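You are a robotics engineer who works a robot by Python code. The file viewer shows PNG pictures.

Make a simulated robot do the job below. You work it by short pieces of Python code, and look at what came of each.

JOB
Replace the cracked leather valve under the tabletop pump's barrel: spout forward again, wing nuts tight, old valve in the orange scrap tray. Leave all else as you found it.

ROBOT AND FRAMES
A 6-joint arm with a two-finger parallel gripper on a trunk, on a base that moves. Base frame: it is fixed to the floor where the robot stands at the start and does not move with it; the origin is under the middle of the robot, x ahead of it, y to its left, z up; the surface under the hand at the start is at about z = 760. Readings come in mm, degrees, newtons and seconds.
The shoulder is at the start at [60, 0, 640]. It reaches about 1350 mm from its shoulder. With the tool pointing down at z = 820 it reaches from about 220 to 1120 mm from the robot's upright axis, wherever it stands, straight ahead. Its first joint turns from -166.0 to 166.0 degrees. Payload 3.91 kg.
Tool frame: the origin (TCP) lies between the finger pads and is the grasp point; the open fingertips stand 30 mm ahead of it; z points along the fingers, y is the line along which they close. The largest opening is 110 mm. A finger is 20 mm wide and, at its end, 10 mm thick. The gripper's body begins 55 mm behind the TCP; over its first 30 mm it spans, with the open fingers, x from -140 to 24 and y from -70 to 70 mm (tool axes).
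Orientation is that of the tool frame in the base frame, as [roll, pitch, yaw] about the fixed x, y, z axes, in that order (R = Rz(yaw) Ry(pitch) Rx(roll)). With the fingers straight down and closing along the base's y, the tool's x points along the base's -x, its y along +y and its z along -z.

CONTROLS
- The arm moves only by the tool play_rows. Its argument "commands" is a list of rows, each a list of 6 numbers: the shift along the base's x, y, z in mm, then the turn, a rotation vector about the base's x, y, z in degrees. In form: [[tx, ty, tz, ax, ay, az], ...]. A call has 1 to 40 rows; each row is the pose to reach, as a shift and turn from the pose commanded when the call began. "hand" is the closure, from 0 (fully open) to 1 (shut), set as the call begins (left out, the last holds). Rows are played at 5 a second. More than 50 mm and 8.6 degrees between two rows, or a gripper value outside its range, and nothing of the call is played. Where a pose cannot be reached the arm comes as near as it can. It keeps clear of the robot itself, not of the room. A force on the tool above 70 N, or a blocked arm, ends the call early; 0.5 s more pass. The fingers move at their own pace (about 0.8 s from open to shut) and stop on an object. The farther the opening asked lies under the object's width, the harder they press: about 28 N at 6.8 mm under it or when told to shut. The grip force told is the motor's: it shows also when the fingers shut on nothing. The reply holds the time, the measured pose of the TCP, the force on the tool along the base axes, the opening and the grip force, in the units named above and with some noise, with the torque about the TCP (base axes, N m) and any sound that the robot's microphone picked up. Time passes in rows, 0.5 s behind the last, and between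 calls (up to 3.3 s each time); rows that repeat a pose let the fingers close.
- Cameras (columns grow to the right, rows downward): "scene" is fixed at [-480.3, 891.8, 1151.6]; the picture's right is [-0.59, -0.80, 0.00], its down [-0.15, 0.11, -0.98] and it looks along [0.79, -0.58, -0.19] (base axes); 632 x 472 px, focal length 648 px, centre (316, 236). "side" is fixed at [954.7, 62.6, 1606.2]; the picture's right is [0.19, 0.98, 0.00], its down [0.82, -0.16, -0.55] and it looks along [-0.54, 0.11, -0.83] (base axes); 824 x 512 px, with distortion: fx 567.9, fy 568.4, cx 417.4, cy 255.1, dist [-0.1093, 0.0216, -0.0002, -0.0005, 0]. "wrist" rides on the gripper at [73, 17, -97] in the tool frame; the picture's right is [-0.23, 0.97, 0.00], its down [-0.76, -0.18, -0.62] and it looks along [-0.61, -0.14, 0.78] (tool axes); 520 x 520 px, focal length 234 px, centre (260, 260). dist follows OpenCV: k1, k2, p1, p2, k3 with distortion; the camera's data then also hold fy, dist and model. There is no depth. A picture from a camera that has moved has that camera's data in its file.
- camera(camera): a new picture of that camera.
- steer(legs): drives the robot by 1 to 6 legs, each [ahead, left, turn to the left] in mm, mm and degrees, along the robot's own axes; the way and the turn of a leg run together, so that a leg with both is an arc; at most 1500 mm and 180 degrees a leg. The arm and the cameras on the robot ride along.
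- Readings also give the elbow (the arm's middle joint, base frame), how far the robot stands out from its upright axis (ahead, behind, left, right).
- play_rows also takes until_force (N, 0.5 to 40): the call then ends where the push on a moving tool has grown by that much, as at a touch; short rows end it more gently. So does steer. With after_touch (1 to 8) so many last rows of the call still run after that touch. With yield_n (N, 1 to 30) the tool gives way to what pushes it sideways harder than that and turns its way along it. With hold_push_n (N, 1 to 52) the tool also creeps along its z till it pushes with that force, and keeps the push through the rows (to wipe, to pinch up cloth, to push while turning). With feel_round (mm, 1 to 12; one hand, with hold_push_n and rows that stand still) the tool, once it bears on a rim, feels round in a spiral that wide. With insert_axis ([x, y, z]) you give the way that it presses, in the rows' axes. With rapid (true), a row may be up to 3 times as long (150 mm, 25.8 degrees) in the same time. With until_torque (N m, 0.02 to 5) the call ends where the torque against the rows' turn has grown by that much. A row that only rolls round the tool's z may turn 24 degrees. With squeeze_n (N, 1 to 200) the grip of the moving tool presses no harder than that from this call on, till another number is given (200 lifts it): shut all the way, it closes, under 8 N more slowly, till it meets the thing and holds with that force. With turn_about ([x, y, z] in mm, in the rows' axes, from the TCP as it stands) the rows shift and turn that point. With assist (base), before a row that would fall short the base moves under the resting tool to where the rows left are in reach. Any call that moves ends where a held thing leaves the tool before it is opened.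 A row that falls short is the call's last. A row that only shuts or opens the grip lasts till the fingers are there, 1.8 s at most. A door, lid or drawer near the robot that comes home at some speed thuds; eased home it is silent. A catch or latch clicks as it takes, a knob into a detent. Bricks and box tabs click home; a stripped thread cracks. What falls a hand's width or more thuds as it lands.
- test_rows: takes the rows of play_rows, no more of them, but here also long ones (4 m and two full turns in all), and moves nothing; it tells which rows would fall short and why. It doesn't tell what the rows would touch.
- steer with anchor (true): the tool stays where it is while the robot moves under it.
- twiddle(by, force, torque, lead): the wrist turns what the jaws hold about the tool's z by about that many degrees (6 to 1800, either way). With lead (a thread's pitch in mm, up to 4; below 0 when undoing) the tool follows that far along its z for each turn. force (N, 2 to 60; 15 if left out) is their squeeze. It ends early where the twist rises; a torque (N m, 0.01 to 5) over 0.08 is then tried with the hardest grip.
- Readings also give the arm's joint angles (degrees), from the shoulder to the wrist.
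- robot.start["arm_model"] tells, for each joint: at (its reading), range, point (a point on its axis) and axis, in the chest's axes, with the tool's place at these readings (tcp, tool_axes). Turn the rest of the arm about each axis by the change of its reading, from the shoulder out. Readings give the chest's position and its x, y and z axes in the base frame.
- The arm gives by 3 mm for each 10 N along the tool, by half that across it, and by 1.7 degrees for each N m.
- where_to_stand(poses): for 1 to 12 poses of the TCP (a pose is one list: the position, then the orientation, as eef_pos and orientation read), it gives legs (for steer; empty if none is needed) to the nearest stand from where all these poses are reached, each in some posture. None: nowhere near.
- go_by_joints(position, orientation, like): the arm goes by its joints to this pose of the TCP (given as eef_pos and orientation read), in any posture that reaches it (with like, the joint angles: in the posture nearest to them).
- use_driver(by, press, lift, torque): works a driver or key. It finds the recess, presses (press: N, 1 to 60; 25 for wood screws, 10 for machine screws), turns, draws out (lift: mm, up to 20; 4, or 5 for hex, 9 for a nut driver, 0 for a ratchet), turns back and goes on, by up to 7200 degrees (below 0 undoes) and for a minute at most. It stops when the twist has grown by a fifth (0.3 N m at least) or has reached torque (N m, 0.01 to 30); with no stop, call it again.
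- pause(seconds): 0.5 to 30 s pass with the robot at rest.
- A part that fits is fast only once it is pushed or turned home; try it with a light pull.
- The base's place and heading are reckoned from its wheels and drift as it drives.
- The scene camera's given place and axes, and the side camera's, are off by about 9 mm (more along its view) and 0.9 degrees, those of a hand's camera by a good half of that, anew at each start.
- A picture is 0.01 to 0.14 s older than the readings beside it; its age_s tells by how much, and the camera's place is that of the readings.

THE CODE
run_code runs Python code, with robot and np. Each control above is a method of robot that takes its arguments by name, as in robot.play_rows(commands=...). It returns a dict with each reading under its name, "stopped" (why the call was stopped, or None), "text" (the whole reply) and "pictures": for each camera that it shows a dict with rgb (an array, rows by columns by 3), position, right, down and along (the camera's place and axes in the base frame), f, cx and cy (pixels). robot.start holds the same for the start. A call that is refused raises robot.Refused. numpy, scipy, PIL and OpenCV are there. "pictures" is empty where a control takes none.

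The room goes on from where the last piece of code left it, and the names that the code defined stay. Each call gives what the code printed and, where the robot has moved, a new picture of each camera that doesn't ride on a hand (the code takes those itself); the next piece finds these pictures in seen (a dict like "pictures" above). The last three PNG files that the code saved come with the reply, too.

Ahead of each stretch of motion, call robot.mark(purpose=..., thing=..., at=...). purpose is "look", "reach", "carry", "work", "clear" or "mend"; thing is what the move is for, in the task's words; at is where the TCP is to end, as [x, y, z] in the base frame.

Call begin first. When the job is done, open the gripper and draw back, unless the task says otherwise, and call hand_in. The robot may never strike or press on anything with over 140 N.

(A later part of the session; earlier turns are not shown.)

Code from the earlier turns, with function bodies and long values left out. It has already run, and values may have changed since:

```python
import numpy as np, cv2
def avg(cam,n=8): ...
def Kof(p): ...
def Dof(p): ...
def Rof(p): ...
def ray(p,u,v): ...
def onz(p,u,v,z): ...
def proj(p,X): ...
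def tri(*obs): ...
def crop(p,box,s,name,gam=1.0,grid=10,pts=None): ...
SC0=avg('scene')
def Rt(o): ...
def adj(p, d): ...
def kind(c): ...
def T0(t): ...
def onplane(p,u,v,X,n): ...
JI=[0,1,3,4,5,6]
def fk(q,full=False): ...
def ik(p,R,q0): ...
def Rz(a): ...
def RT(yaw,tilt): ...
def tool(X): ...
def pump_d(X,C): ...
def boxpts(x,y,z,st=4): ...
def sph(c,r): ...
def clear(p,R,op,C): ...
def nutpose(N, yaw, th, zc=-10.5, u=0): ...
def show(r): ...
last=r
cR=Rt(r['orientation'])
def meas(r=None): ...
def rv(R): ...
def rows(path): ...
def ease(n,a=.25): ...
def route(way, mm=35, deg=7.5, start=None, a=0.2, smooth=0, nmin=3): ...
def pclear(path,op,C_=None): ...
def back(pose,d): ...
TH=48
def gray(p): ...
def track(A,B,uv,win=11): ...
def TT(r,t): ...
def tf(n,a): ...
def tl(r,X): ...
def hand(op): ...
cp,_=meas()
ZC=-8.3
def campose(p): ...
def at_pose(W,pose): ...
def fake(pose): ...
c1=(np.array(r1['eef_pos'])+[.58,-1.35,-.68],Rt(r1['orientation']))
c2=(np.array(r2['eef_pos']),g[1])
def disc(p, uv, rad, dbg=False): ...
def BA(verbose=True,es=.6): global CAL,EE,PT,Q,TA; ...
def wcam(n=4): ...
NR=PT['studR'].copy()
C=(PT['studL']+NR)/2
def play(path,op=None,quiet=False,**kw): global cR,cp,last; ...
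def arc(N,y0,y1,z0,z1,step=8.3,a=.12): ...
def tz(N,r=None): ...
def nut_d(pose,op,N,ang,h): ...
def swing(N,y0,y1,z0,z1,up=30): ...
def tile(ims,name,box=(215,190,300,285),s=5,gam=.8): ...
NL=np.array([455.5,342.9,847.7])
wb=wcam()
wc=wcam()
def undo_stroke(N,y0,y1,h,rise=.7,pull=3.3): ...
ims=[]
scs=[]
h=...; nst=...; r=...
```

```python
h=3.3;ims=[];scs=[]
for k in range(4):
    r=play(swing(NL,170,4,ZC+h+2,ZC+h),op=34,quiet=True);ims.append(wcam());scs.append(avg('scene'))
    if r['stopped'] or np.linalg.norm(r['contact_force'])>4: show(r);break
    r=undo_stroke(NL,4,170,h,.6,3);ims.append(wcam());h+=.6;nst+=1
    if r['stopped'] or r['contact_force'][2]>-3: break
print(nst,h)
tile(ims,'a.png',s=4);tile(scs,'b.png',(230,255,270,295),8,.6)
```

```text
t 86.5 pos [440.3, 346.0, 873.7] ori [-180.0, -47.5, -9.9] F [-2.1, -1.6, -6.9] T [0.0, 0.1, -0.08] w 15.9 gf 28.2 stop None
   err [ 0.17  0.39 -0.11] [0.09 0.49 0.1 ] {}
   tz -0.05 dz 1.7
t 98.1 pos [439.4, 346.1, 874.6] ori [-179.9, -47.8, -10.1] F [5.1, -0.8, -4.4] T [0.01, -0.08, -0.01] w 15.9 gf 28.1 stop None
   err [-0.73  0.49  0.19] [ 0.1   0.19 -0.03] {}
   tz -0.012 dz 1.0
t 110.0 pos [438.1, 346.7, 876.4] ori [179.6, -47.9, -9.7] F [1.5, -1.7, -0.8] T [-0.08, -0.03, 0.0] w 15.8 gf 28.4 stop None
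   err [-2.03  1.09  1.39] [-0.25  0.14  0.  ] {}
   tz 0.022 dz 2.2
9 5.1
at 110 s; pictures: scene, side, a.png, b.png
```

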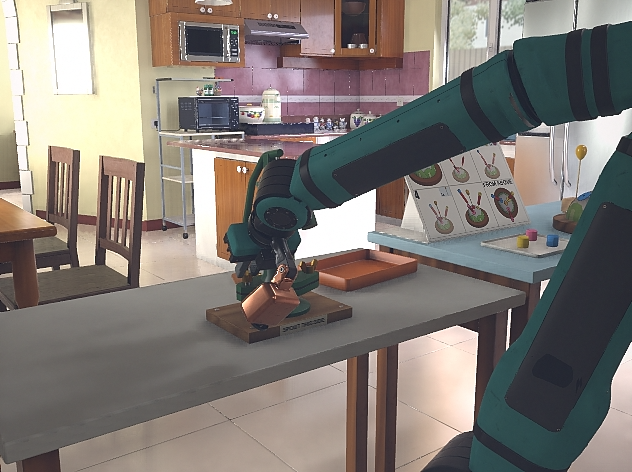

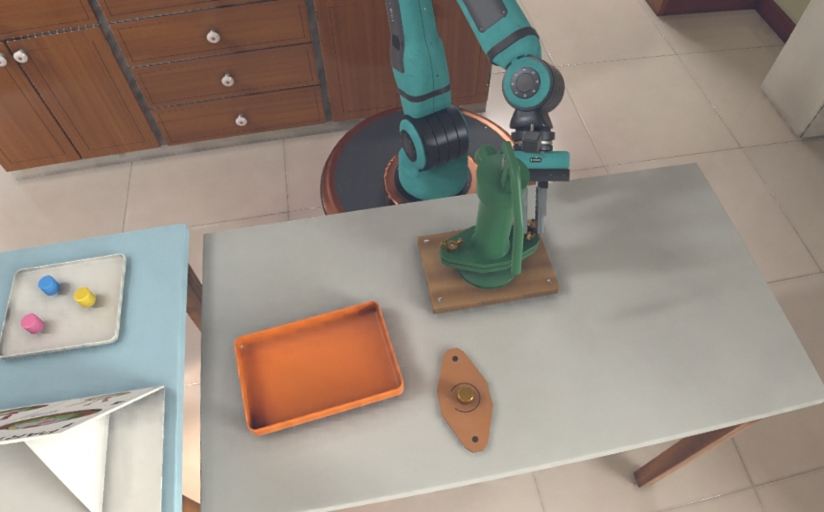

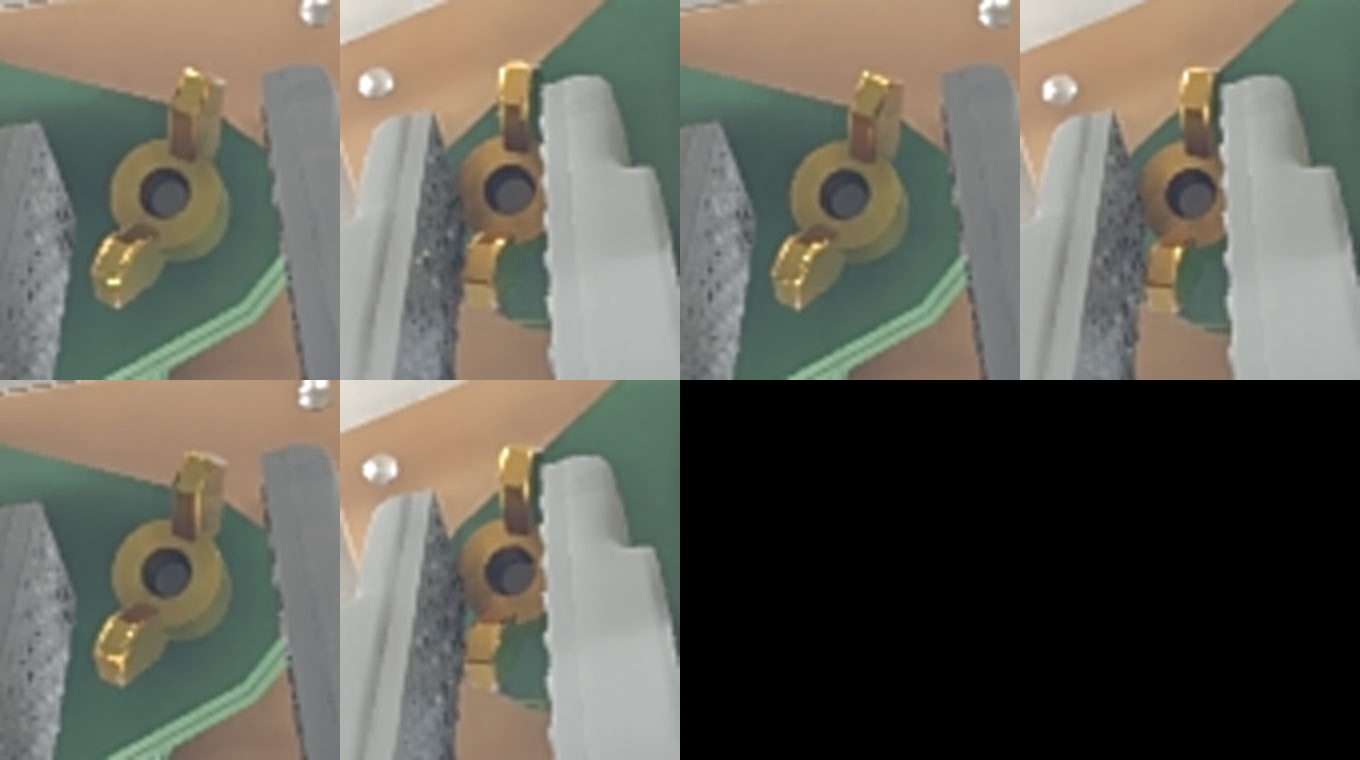

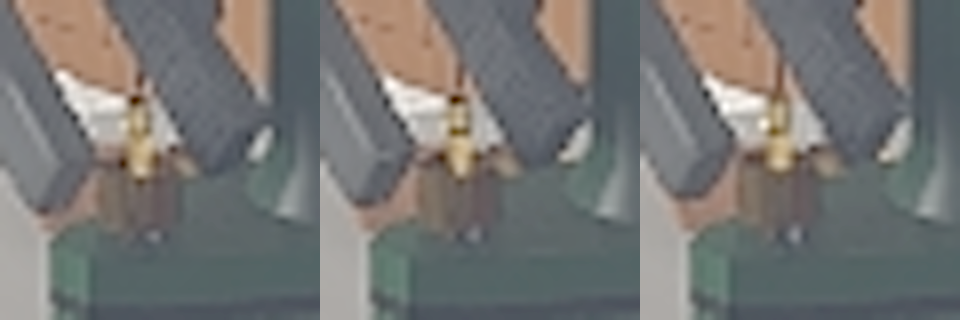

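```python
robot.mark(purpose='carry',thing='left wing nut',at=[325,430,791])
wfreeL=ims[-1]
r=play([nutpose(NL,170,TH,ZC+z) for z in (10,12.5)]);wa=wcam()
if r['contact_force'][2]>-3:
    r=play([nutpose(NL,170,TH,ZC+z) for z in (16,21)])
wb=wcam();tile([wfreeL,wa,wb],'a.png');crop(avg('side'),(500,200,560,260),12,'c.png',.7)
```

```text
t 110.7 pos [438.4, 346.2, 880.9] ori [179.8, -47.9, -9.9] F [0.3, 0.7, -0.7] T [0.02, -0.02, 0.0] w 15.8 gf 28.0 stop None
   err [-1.73  0.59  1.49] [-0.11  0.12 -0.05] {}
t 111.6 pos [438.6, 345.5, 890.5] ori [179.6, -48.0, -9.6] F [-0.1, 0.1, -1.0] T [-0.02, 0.01, 0.01] w 15.8 gf 28.6 stop None
   err [-1.53 -0.11  2.59] [-0.26  0.05  0.1 ] {}
at 112 s; pictures: scene, side, a.png, c.png
```

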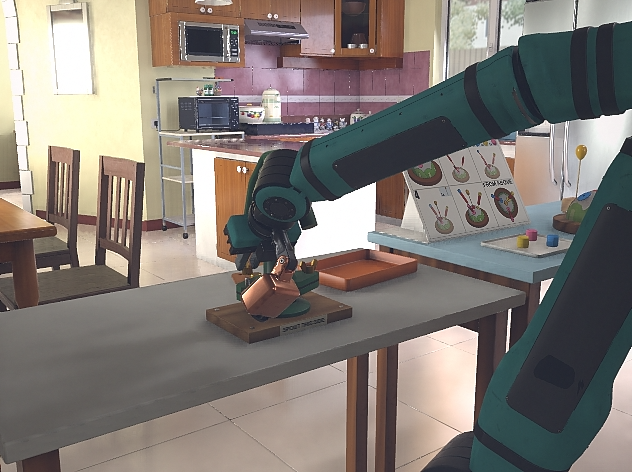

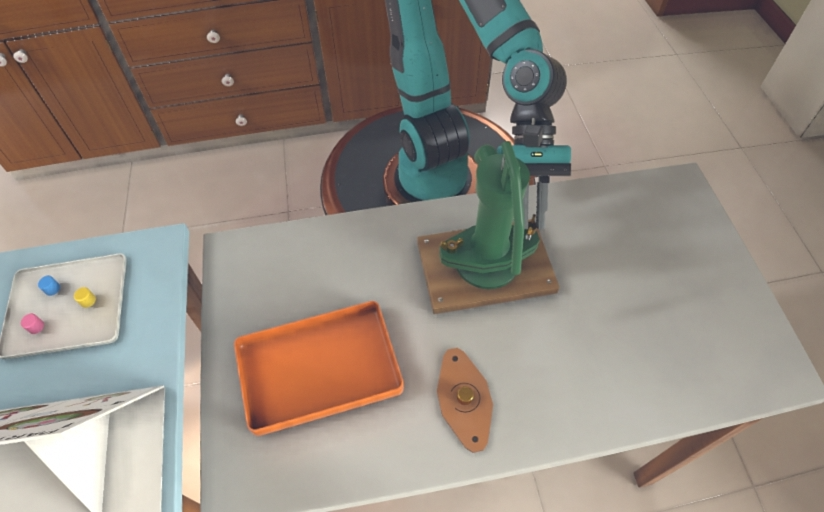

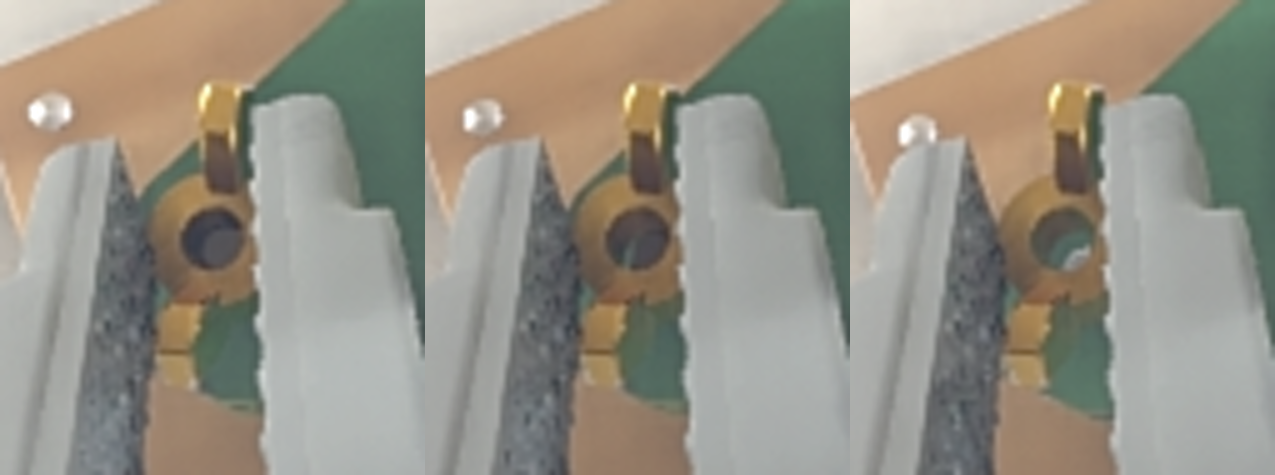

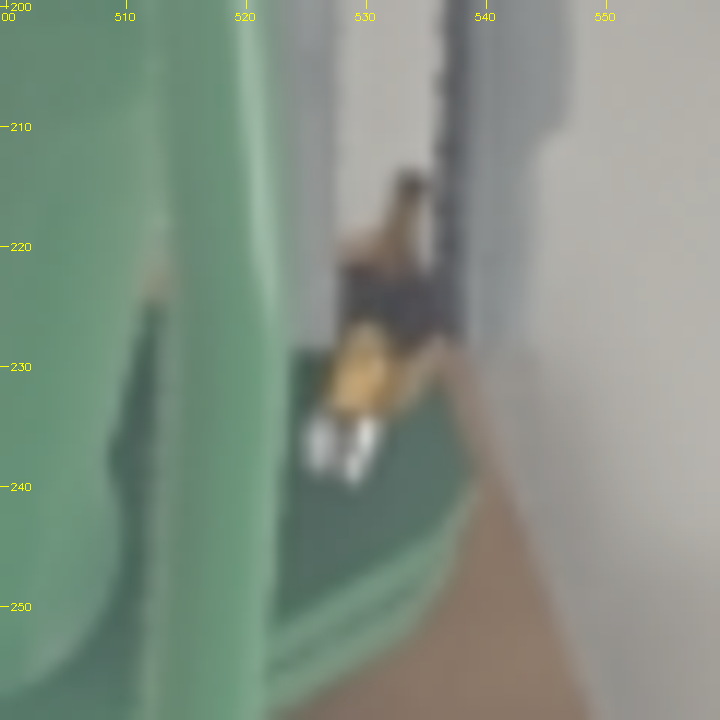

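```python
ZT=760.7
_pd=pump_d
def pump_d(X,C_):
    o=_pd(X,C_)
    def bx(lo,hi):
        d=np.maximum(np.array(lo)-X,X-np.array(hi));return np.linalg.norm(np.maximum(d,0),axis=1)+np.minimum(d.max(1),0)
    o['table']=bx((287,-220,730),(810,780,ZT));o['board']=bx((380,167,ZT),(530,387,781));return o
def park(xy,yaw,dz=0): return nutpose(np.array([xy[0],xy[1],ZT+11]),yaw,TH,ZC+dz)
PL=(345,505);PR=(345,52)
q=np.array(last['joint angles'])[JI]
for xy,y in ((PL,160),(PL,165),(PL,170)): print(ik(*park(xy,y),q).round(0),clear(*park(xy,y),30,C))
print(ik(*park(PR,-162),q*[-1,1,1,-1,1,-1]).round(0),clear(*park(PR,-162),30,C))
g=park(PL,162)
path=route([(cp+[-25,55,0],cR),park(PL,162,45),park(PL,162,8)],mm=28,smooth=1)
print(len(path),[clear(*x,16,C)[0] for x in path]);print(robot.test_rows(commands=rows(path+[g]))['text'])
```

```text
[-57. -16. 144. -59.  57. -67.] [(2.7, 'fing', 'table'), (37.6, 'cop', 'table'), (49.9, 'body', 'table')]
[-56. -18. 145. -61.  53. -70.] [(2.7, 'fing', 'table'), (44.0, 'cop', 'table'), (49.9, 'body', 'table')]
[-55. -20. 146. -62.  49. -74.] [(2.7, 'fing', 'table'), (48.1, 'cop', 'table'), (50.0, 'body', 'table')]
[ 56. -17. 144.  60.  56.  68.] [(2.7, 'fing', 'table'), (49.9, 'body', 'table'), (51.7, 'cop', 'table')]
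11 [(17.3, 'body', 'spout'), (35.9, 'body', 'spout'), (51.9, 'cop', 'table'), (46.7, 'cop', 'table'), (42.4, 'cop', 'table'), (40.8, 'cop', 'table'), (42.1, 'cop', 'table'), (46.2, 'cop', 'table'), (38.7, 'fing', 'table'), (20.5, 'fing', 'table'), (10.7, 'fing', 'table')]
every row is in reach
at 112 s; pictures: scene, side
```

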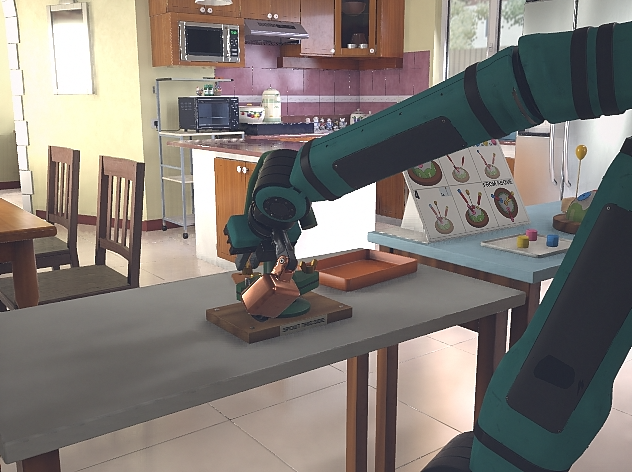

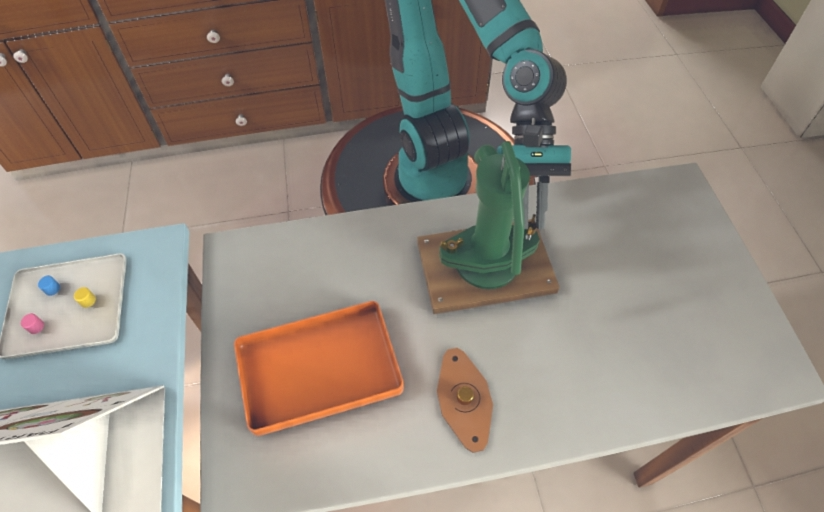

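```python
PL=(352,505);PR=(352,52)
robot.mark(purpose='carry',thing='left wing nut',at=park(PL,162)[0].tolist())
path=route([(cp+[-25,55,0],cR),park(PL,162,45),park(PL,162,8)],mm=28,smooth=1)+[park(PL,162,z) for z in (3.5,1,0)]
r=play(path);wa=wcam()
tile([wb,wa],'a.png');s_=avg('scene');uv=proj(Q['sc'],[*PL,ZT]).astype(int);crop(s_,(uv[0]-70,uv[1]-70,uv[0]+50,uv[1]+40),7,'b.png',.6)
s_=avg('side');uv=proj(Q['sd'],[*PL,ZT]).astype(int);crop(s_,(uv[0]-30,uv[1]-40,uv[0]+30,uv[1]+20),10,'c.png',.7)
```

```text
t 114.6 pos [336.9, 510.8, 794.4] ori [-179.9, -48.2, -17.9] F [0.0, 0.3, 3.2] T [-0.02, -0.04, 0.05] w 15.8 gf 27.6 stop None
   err [-0.26  0.98  3.49] [ 0.   -0.21  0.17] {}
at 115 s; pictures: scene, side, a.png, b.png, c.png
```

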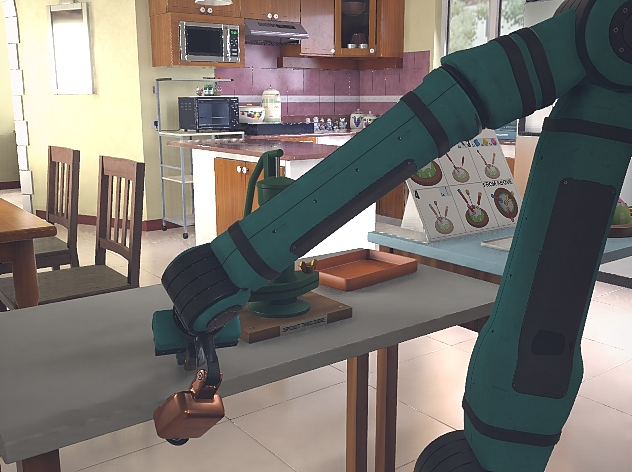

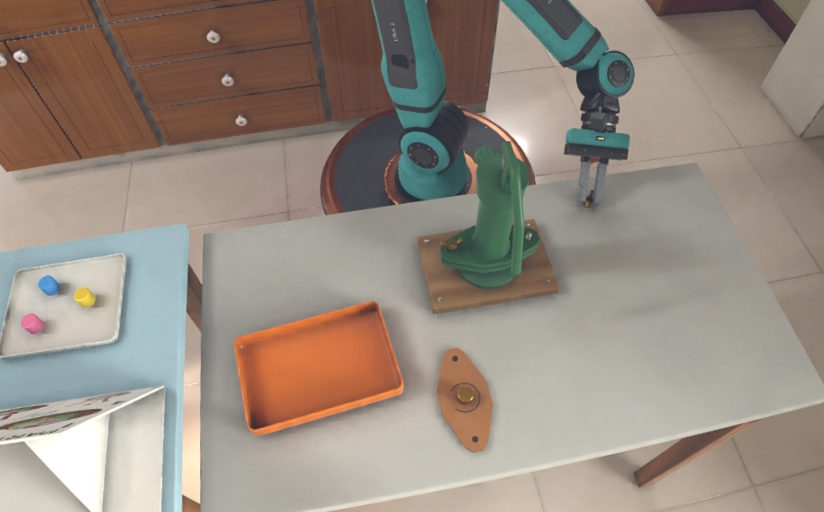

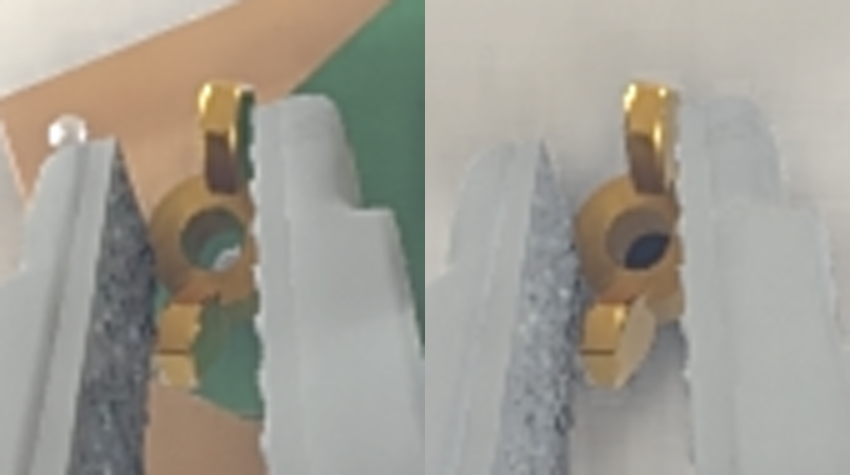

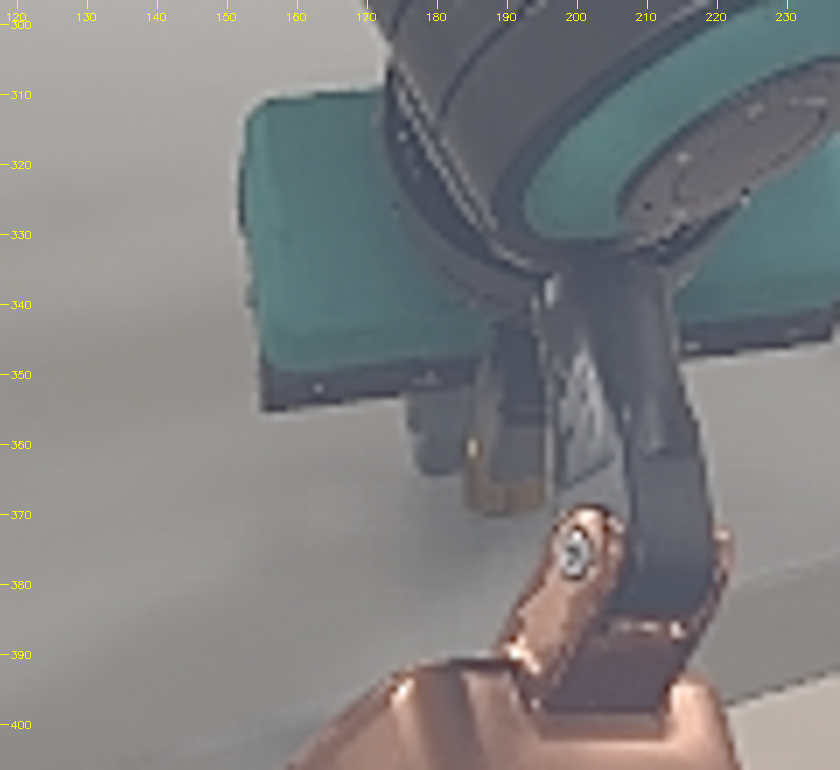

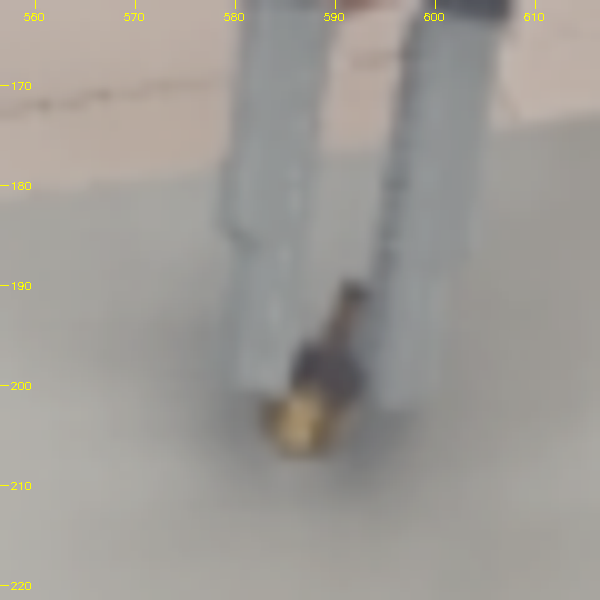

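```python
gR=nutpose(NR,-90,TH,ZC)
p1=[(cp.copy(),cR.copy())]+[(cp-d*RT(162,20)[:,2],cR.copy()) for d in (6,18,38)]
p2=route([((325,500,910),RT(140,36)),((330,440,1010),RT(85,18)),((330,280,1080),RT(0,0)),((400,130,1000),RT(-62,30)),back(gR,45)],mm=45,deg=8.2,start=p1[-1],smooth=3,a=.1)
print(len(p2),pclear(p2,36));t=robot.test_rows(commands=rows(p2));print(t['text'])
if pclear(p2,36)[0]>25 and 'every row' in t['text'] and len(p2)<=40:
    robot.mark(purpose='clear',thing='left wing nut',at=p1[-1][0].tolist())
    play(p1,op=36);WPL=wcam()
    robot.mark(purpose='reach',thing='right wing nut',at=gR[0].tolist())
    play(p2);W8=wcam();tile([WPL],'a.png',(200,170,320,290))
    crop(W8,(0,0,520,520),2,'b.png',grid=20,pts=proj(W8,[PT[n] for n in ('studR','sNR','tFR','tNR','vh1','vh2','sFL')]))
    uv=disc(W8,proj(W8,NR),6);print(uv,onz(W8,*uv,NR[2]))
    crop(W8,(190,140,330,280),6,'c.png',.8,pts=[uv])
```

```text
36 (42.4, 'fing', 'spout', 25)
would fall short: row 25, 26, 27, 28, 29, 30, 31, 32, 33, 34, 35, 36 (row 25: joint 6 at its end (1 is at the shoulder); short by 10.0 mm and 169.0 degrees; another posture of the arm reaches the last pose; with assist the robot looks for a place from which the rows are in reach)
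at 115 s; pictures: scene, side
```

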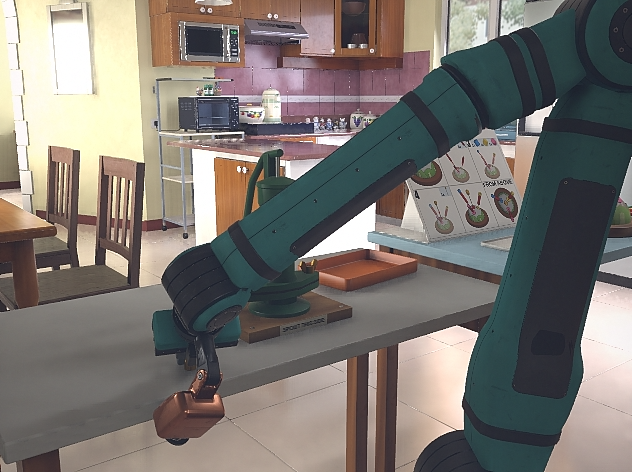

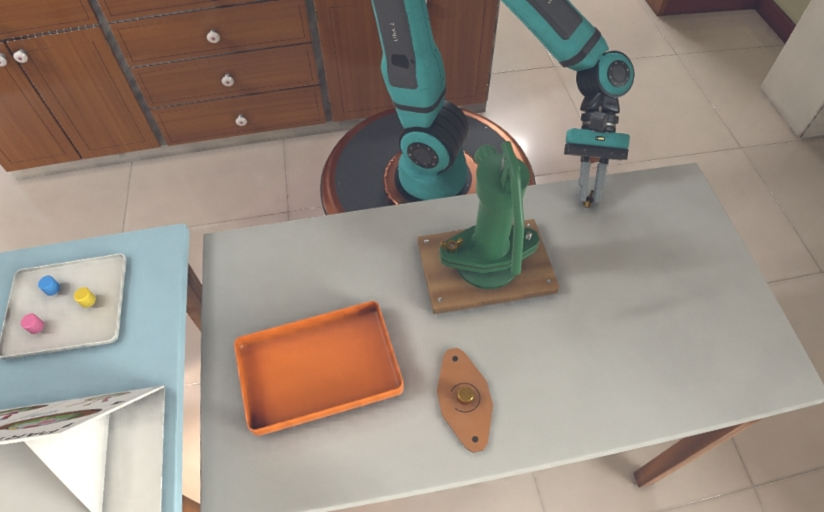

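```python
def here(): return (cp.copy(),cR.copy())
def maxturn(path,R=None): return max(np.linalg.norm(rv(q[1]@(cR if R is None else R).T)) for q in path)
def ok(path):
    t=robot.test_rows(commands=rows(path))['text']
    if 'every row' not in t: print(t)
    return 'every row' in t
p1=[here(),(cp-4*RT(162,20)[:,2],cR.copy())]
p1+=route([(cp-50*RT(162,20)[:,2],cR),((325,500,920),RT(135,34)),((330,440,1015),RT(75,15))],mm=32,deg=8.2,smooth=1,start=p1[-1],a=.15)
p2=route([((325,280,1080),RT(0,0)),((400,130,1000),RT(-62,30)),back(gR,45)],mm=45,deg=8.2,start=p1[-1],smooth=3,a=.12)
print(len(p1),len(p2),pclear(p1[4:],36),pclear(p2,36),maxturn(p2,p1[-1][1]))
if pclear(p2,36)[0]>25 and ok(p1):
    robot.mark(purpose='clear',thing='left wing nut',at=p1[-1][0].tolist())
    play(p1,op=36);WPL=wcam()
    if ok(p2):
        robot.mark(purpose='reach',thing='right wing nut',at=gR[0].tolist())
        play(p2);W8=wcam();crop(WPL,(0,0,520,520),2,'a.png',grid=20)
        crop(W8,(0,0,520,520),2,'b.png',grid=20,pts=proj(W8,[PT[n] for n in ('studR','sNR','tFR','tNR','vh1','vh2','sFL')]))
        uv=disc(W8,proj(W8,NR),6);print(uv,onz(W8,*uv,NR[2]))
        crop(W8,(190,140,330,280),6,'c.png',.8,pts=[uv])
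```

```text
17 24 (62.9, 'fing', 'table', 0) (42.6, 'fing', 'spout', 13) 165.62103787556345
t 118.7 pos [328.5, 440.4, 1017.8] ori [179.9, -14.8, -104.8] F [0.2, 0.5, 0.1] T [-0.01, -0.03, -0.03] w 35.9 gf 0.1 stop None
   err [-1.5  0.4  2.8] [0.22 0.04 0.17] {}
t 124.6 pos [453.7, 164.5, 898.8] ori [-179.6, -47.8, 89.8] F [-0.4, -0.2, 0.4] T [-0.03, 0.0, 0.0] w 35.9 gf 0.0 stop None
   err [-1.79  1.52  1.82] [-0.2   0.27  0.1 ] {}
(np.float64(257.89865794739154), np.float64(208.64884095456543)) [455.62 208.92 847.67]
at 125 s; pictures: scene, side, a.png, b.png, c.png
```

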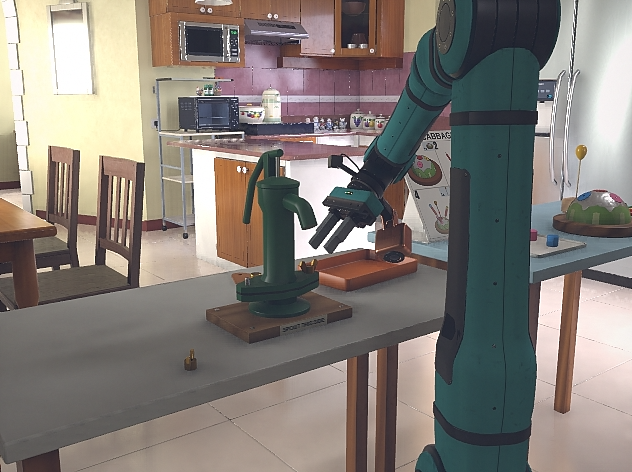

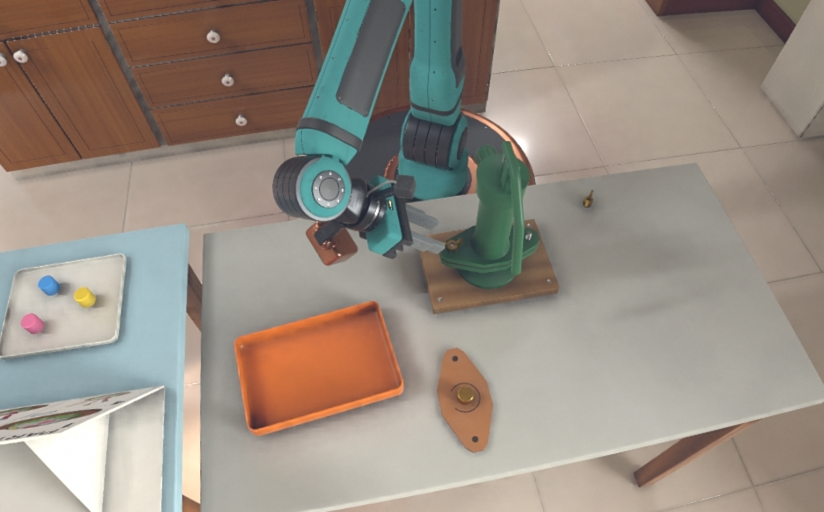

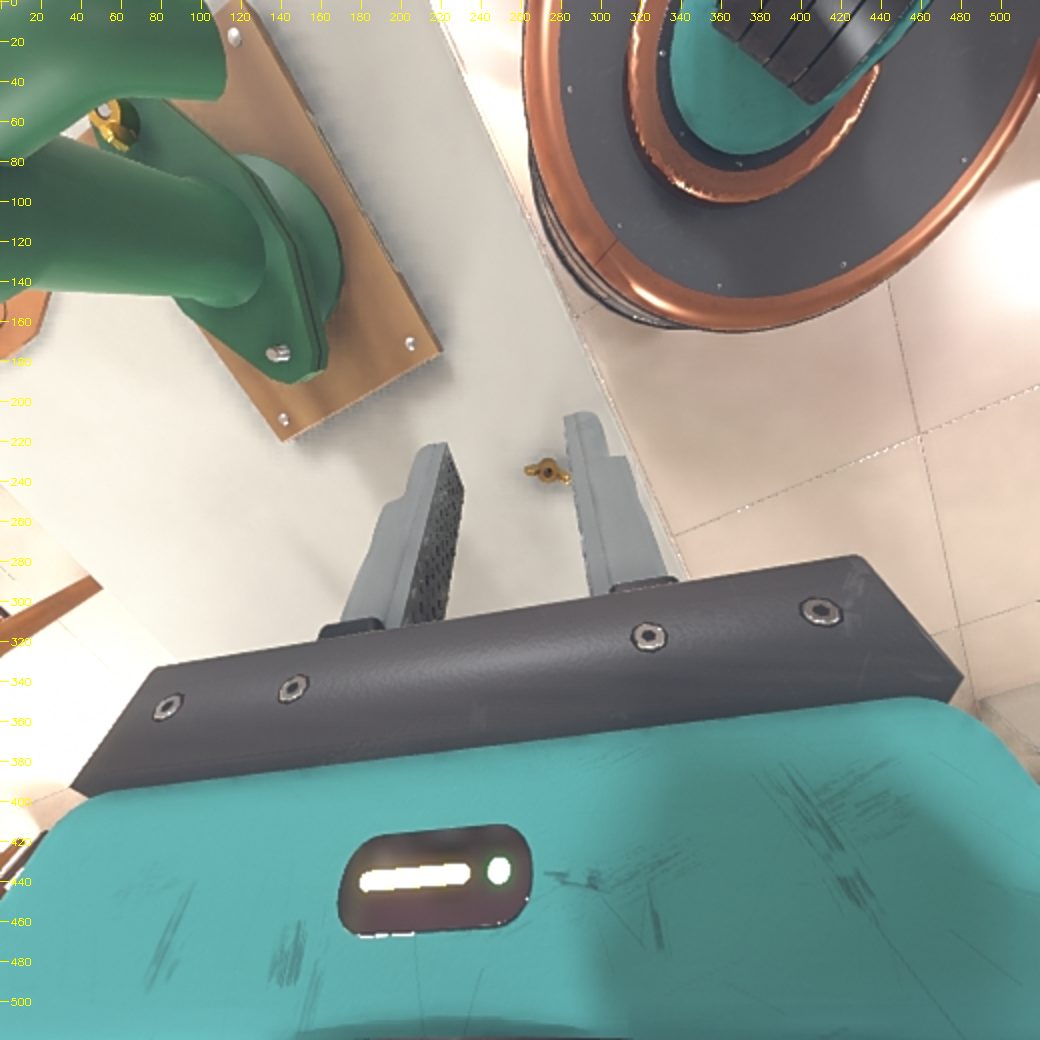

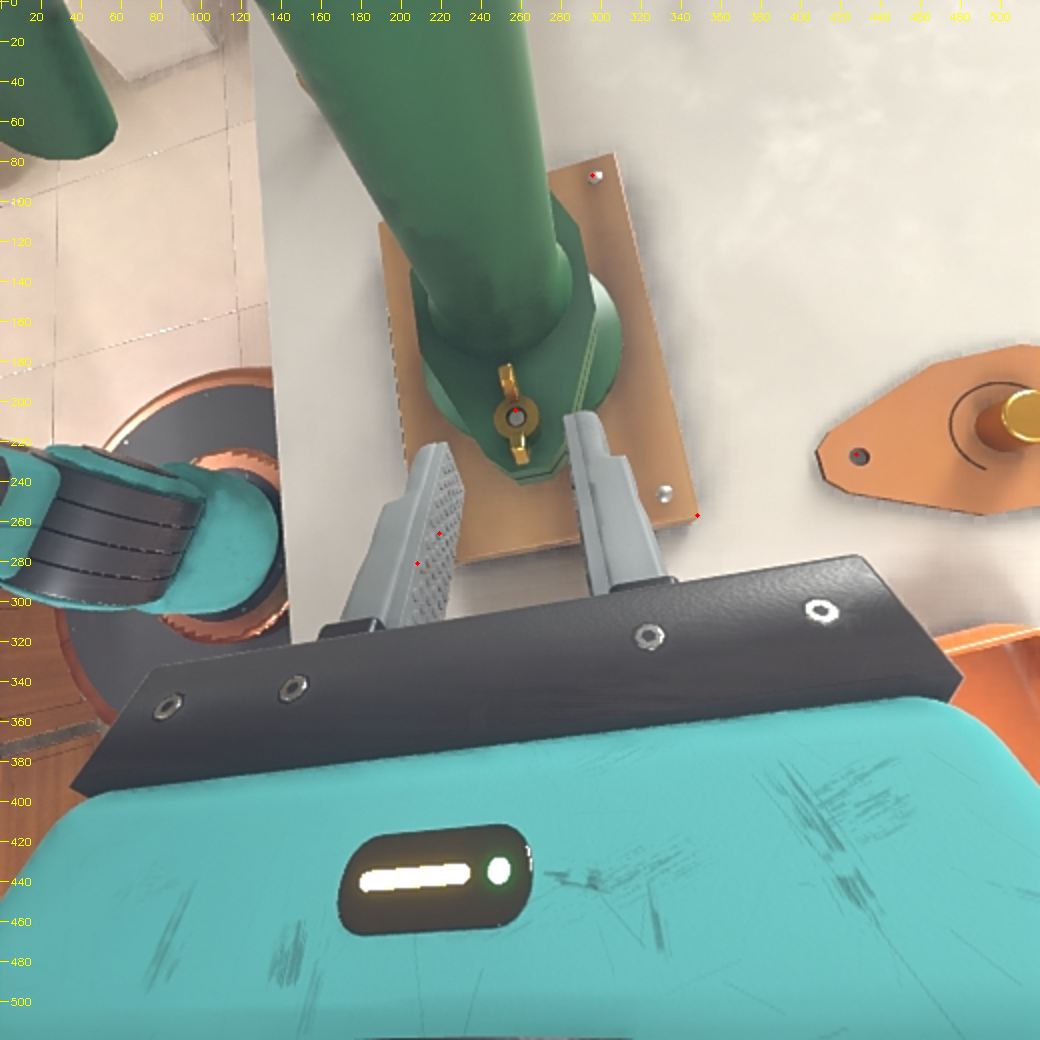

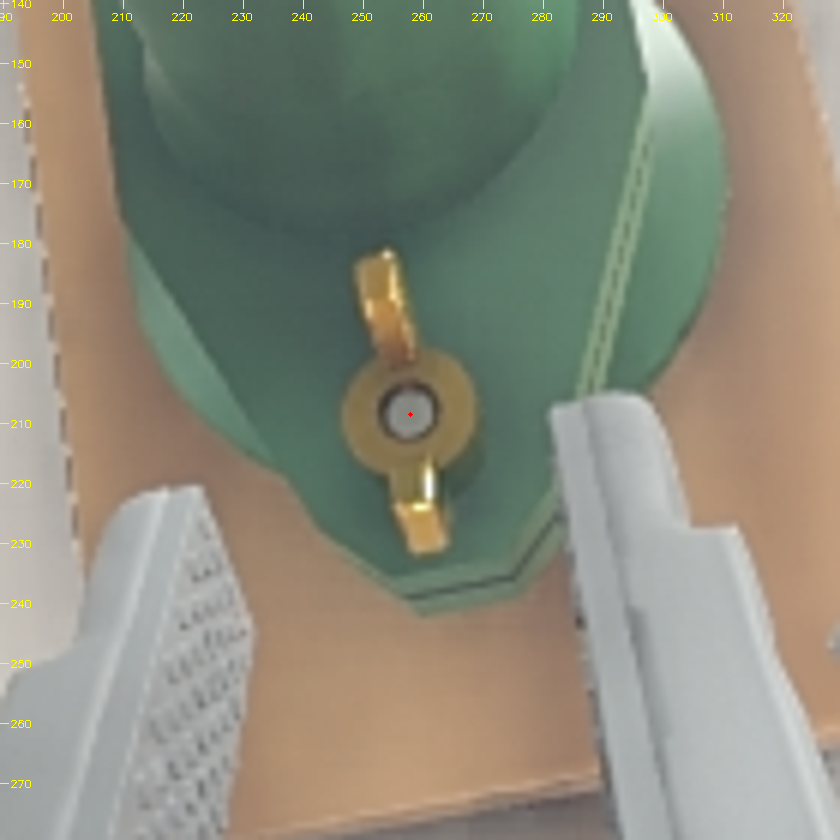

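```python
SC8=avg('scene');SD8=avg('side');c8=here()
crop(SC8,(300,190,440,300),8,'a.png',.6)
crop(SD8,(270,190,400,330),7,'b.png',.7)
crop(SD8,(220,290,420,445),5,'c.png',1)
```

```text
at 125 s; pictures: a.png, b.png, c.png
```

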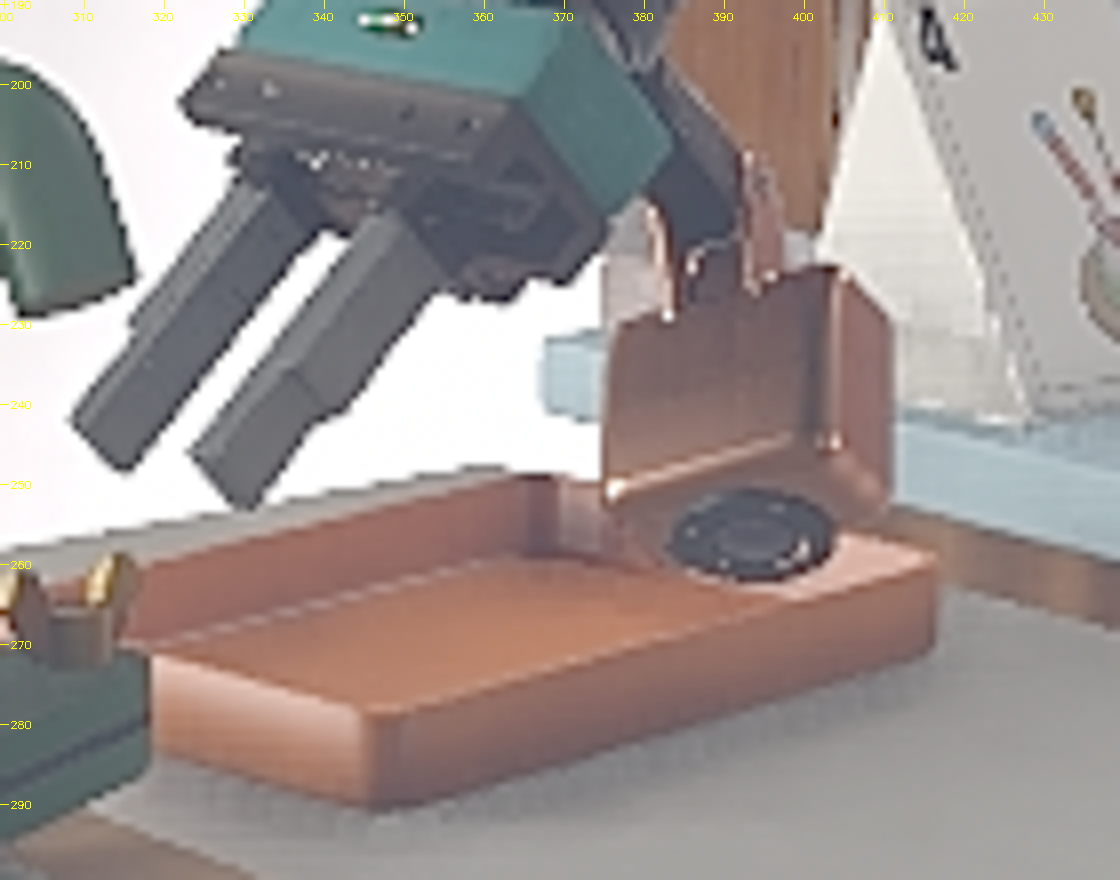

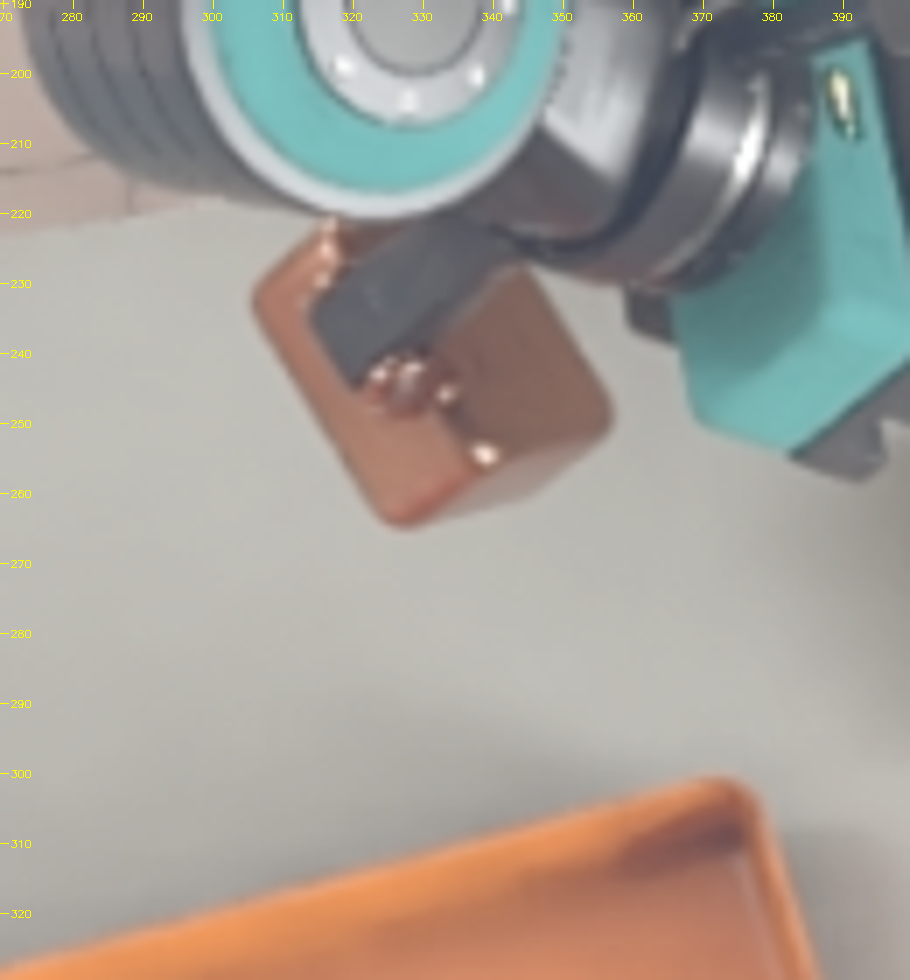

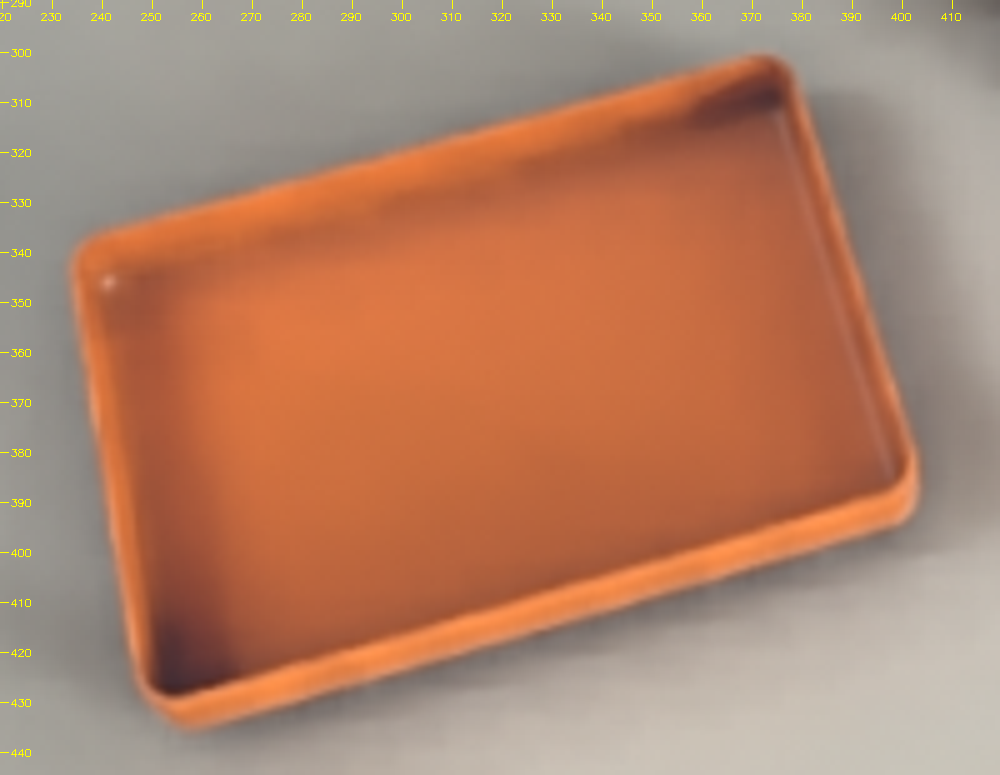

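```python
sc,sd=Q['sc'],Q['sd']
views=[(sd,c1,[(597.5,113),(600,117),(606,123),(607,127),(626,140),(630,137),(637,137),(663,106),(663,102),(650,90),(627,79),(622,81)]),
(sc,c2,[(106,270),(109,276),(124,291),(126,298),(131,302.5),(139,303.5),(144,304.7),(148,303),(159,291),(158,286),(149,274),(120,256),(116,257)]),
(sd,c2,[(620,223),(621,227),(628,233.5),(648,243),(655,244),(659,242),(674,215),(672,210),(640,194),(634,197)]),
(sc,c8,[(375,232),(375,253),(379,259),(384,262),(396,262.5),(410,253),(411.5,230),(404,222),(378,229)]),
(sd,c8,[(305.5,232),(324,264),(328,265),(345,260.5),(357,251),(357,247),(338,216),(320,219)])]
G=np.stack(np.meshgrid(np.arange(-190,-50,3.),np.arange(-80,50,3.),np.arange(-160,-20,3.)),-1).reshape(-1,3)
for cam,(p,R),poly in views:
    uv=proj(cam,p+G@R.T);pl=np.array(poly,np.float32)
    G=G[[cv2.pointPolygonTest(pl,(float(a),float(b)),True)>-1.2 for a,b in uv]]
COP=G;print(len(G),G.min(0),G.max(0))
for th in (48,46,44):
    p,R=nutpose(NR,-60,th,ZC);X=p+G@R.T;i=X[:,2].argmin();print(th,X[i],np.hypot(*(X[i]-NR)[:2]))
print('rim',tri((sc,346.5,278.3),(sd,376,302)),tri((sc,416.7,258.5),(sd,235.5,339)),tri((sc,367,249),(sd,250,429)),tri((Q['w2'],90,78.5),(sd,401.5,386)),onz(sc,346.5,290.8,ZT))
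```

```text
7143 [-145.  -71. -130.] [-91.  19. -46.]
48 [502.04  61.4  800.16] 157.65610858568851
46 [502.68  60.3  805.55] 158.8993715614185
44 [505.13  80.05 810.68] 141.00330128119464
rim (array([505.88,  78.47, 789.94]), array([0.39, 0.39])) (array([ 532.99, -149.73,  792.26]), array([0.25, 0.25])) (array([ 680.98, -131.45,  789.73]), array([1.47, 1.47])) (array([653.27,  94.8 , 789.5 ]), array([0.36, 0.36])) [512.88  72.79 760.7 ]
at 125 s; pictures: none, as the robot has not moved
```

```python
from scipy.spatial import ConvexHull
_hand=hand;COPS=np.vstack([COP[ConvexHull(COP).vertices],COP[::6],sph((-38,0,-90),25)])
import functools
@functools.lru_cache(None)
def hand(op):
    d=_hand(op);d['cop']=COPS;return d
_pd2=pump_d
def pump_d(X,C_):
    o=_pd2(X,C_);d=np.abs((X-[594,-27,776])@Rz(6.8))-[82,119,15];o['tray']=np.linalg.norm(np.maximum(d,0),axis=1)+np.minimum(d.max(1),0);return o
print('spout',tri((W8,27,64),(Q['w1'],64.5,286),(sc,309.5,226.3)),C)
for y in (-170,-168,-120,-60,-30,-8,-5): print(y,clear(*nutpose(NR,y,TH,ZC),34,C))
NR=np.array([455.6,210.2,847.7])
gR=nutpose(NR,-90,TH,ZC)
play(route([gR],mm=12));w=wcam();uv=disc(w,proj(w,NR),7.5);print(uv,onz(w,*uv,NR[2]));W9=w
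crop(w,(190,160,330,300),6,'a.png',.8,pts=proj(w,NR))
```

```text
spout (array([366.5 , 271.69, 941.  ]), array([2.69, 0.68, 2.14])) [455.17 277.31 847.68]
-170 [(4.2, 'fing', 'barrel'), (10.1, 'body', 'spout'), (24.9, 'body', 'barrel')]
-168 [(4.2, 'fing', 'barrel'), (12.8, 'body', 'spout'), (27.1, 'body', 'barrel')]
-120 [(14.8, 'fing', 'barrel'), (39.5, 'cop', 'table'), (58.4, 'fing', 'board')]
-60 [(9.2, 'cop', 'tray'), (15.0, 'fing', 'barrel'), (39.5, 'cop', 'table')]
-30 [(6.4, 'fing', 'barrel'), (15.4, 'cop', 'tray'), (31.4, 'cam', 'barrel')]
-8 [(4.2, 'fing', 'barrel'), (16.0, 'cam', 'barrel'), (16.5, 'body', 'handle')]
-5 [(4.2, 'fing', 'barrel'), (11.8, 'body', 'handle'), (13.6, 'cam', 'barrel')]
t 126.2 pos [454.2, 195.1, 867.0] ori [-179.6, -47.8, 89.7] F [-0.2, -0.6, -0.5] T [-0.03, 0.0, -0.01] w 35.9 gf 0.0 stop None
   err [-1.4   0.5   0.09] [-0.2   0.27 -0.  ] {}
(np.float64(257.44125749473346), np.float64(236.7691352022903)) [456.06 209.65 847.7 ]
at 126 s; pictures: scene, side, a.png
```

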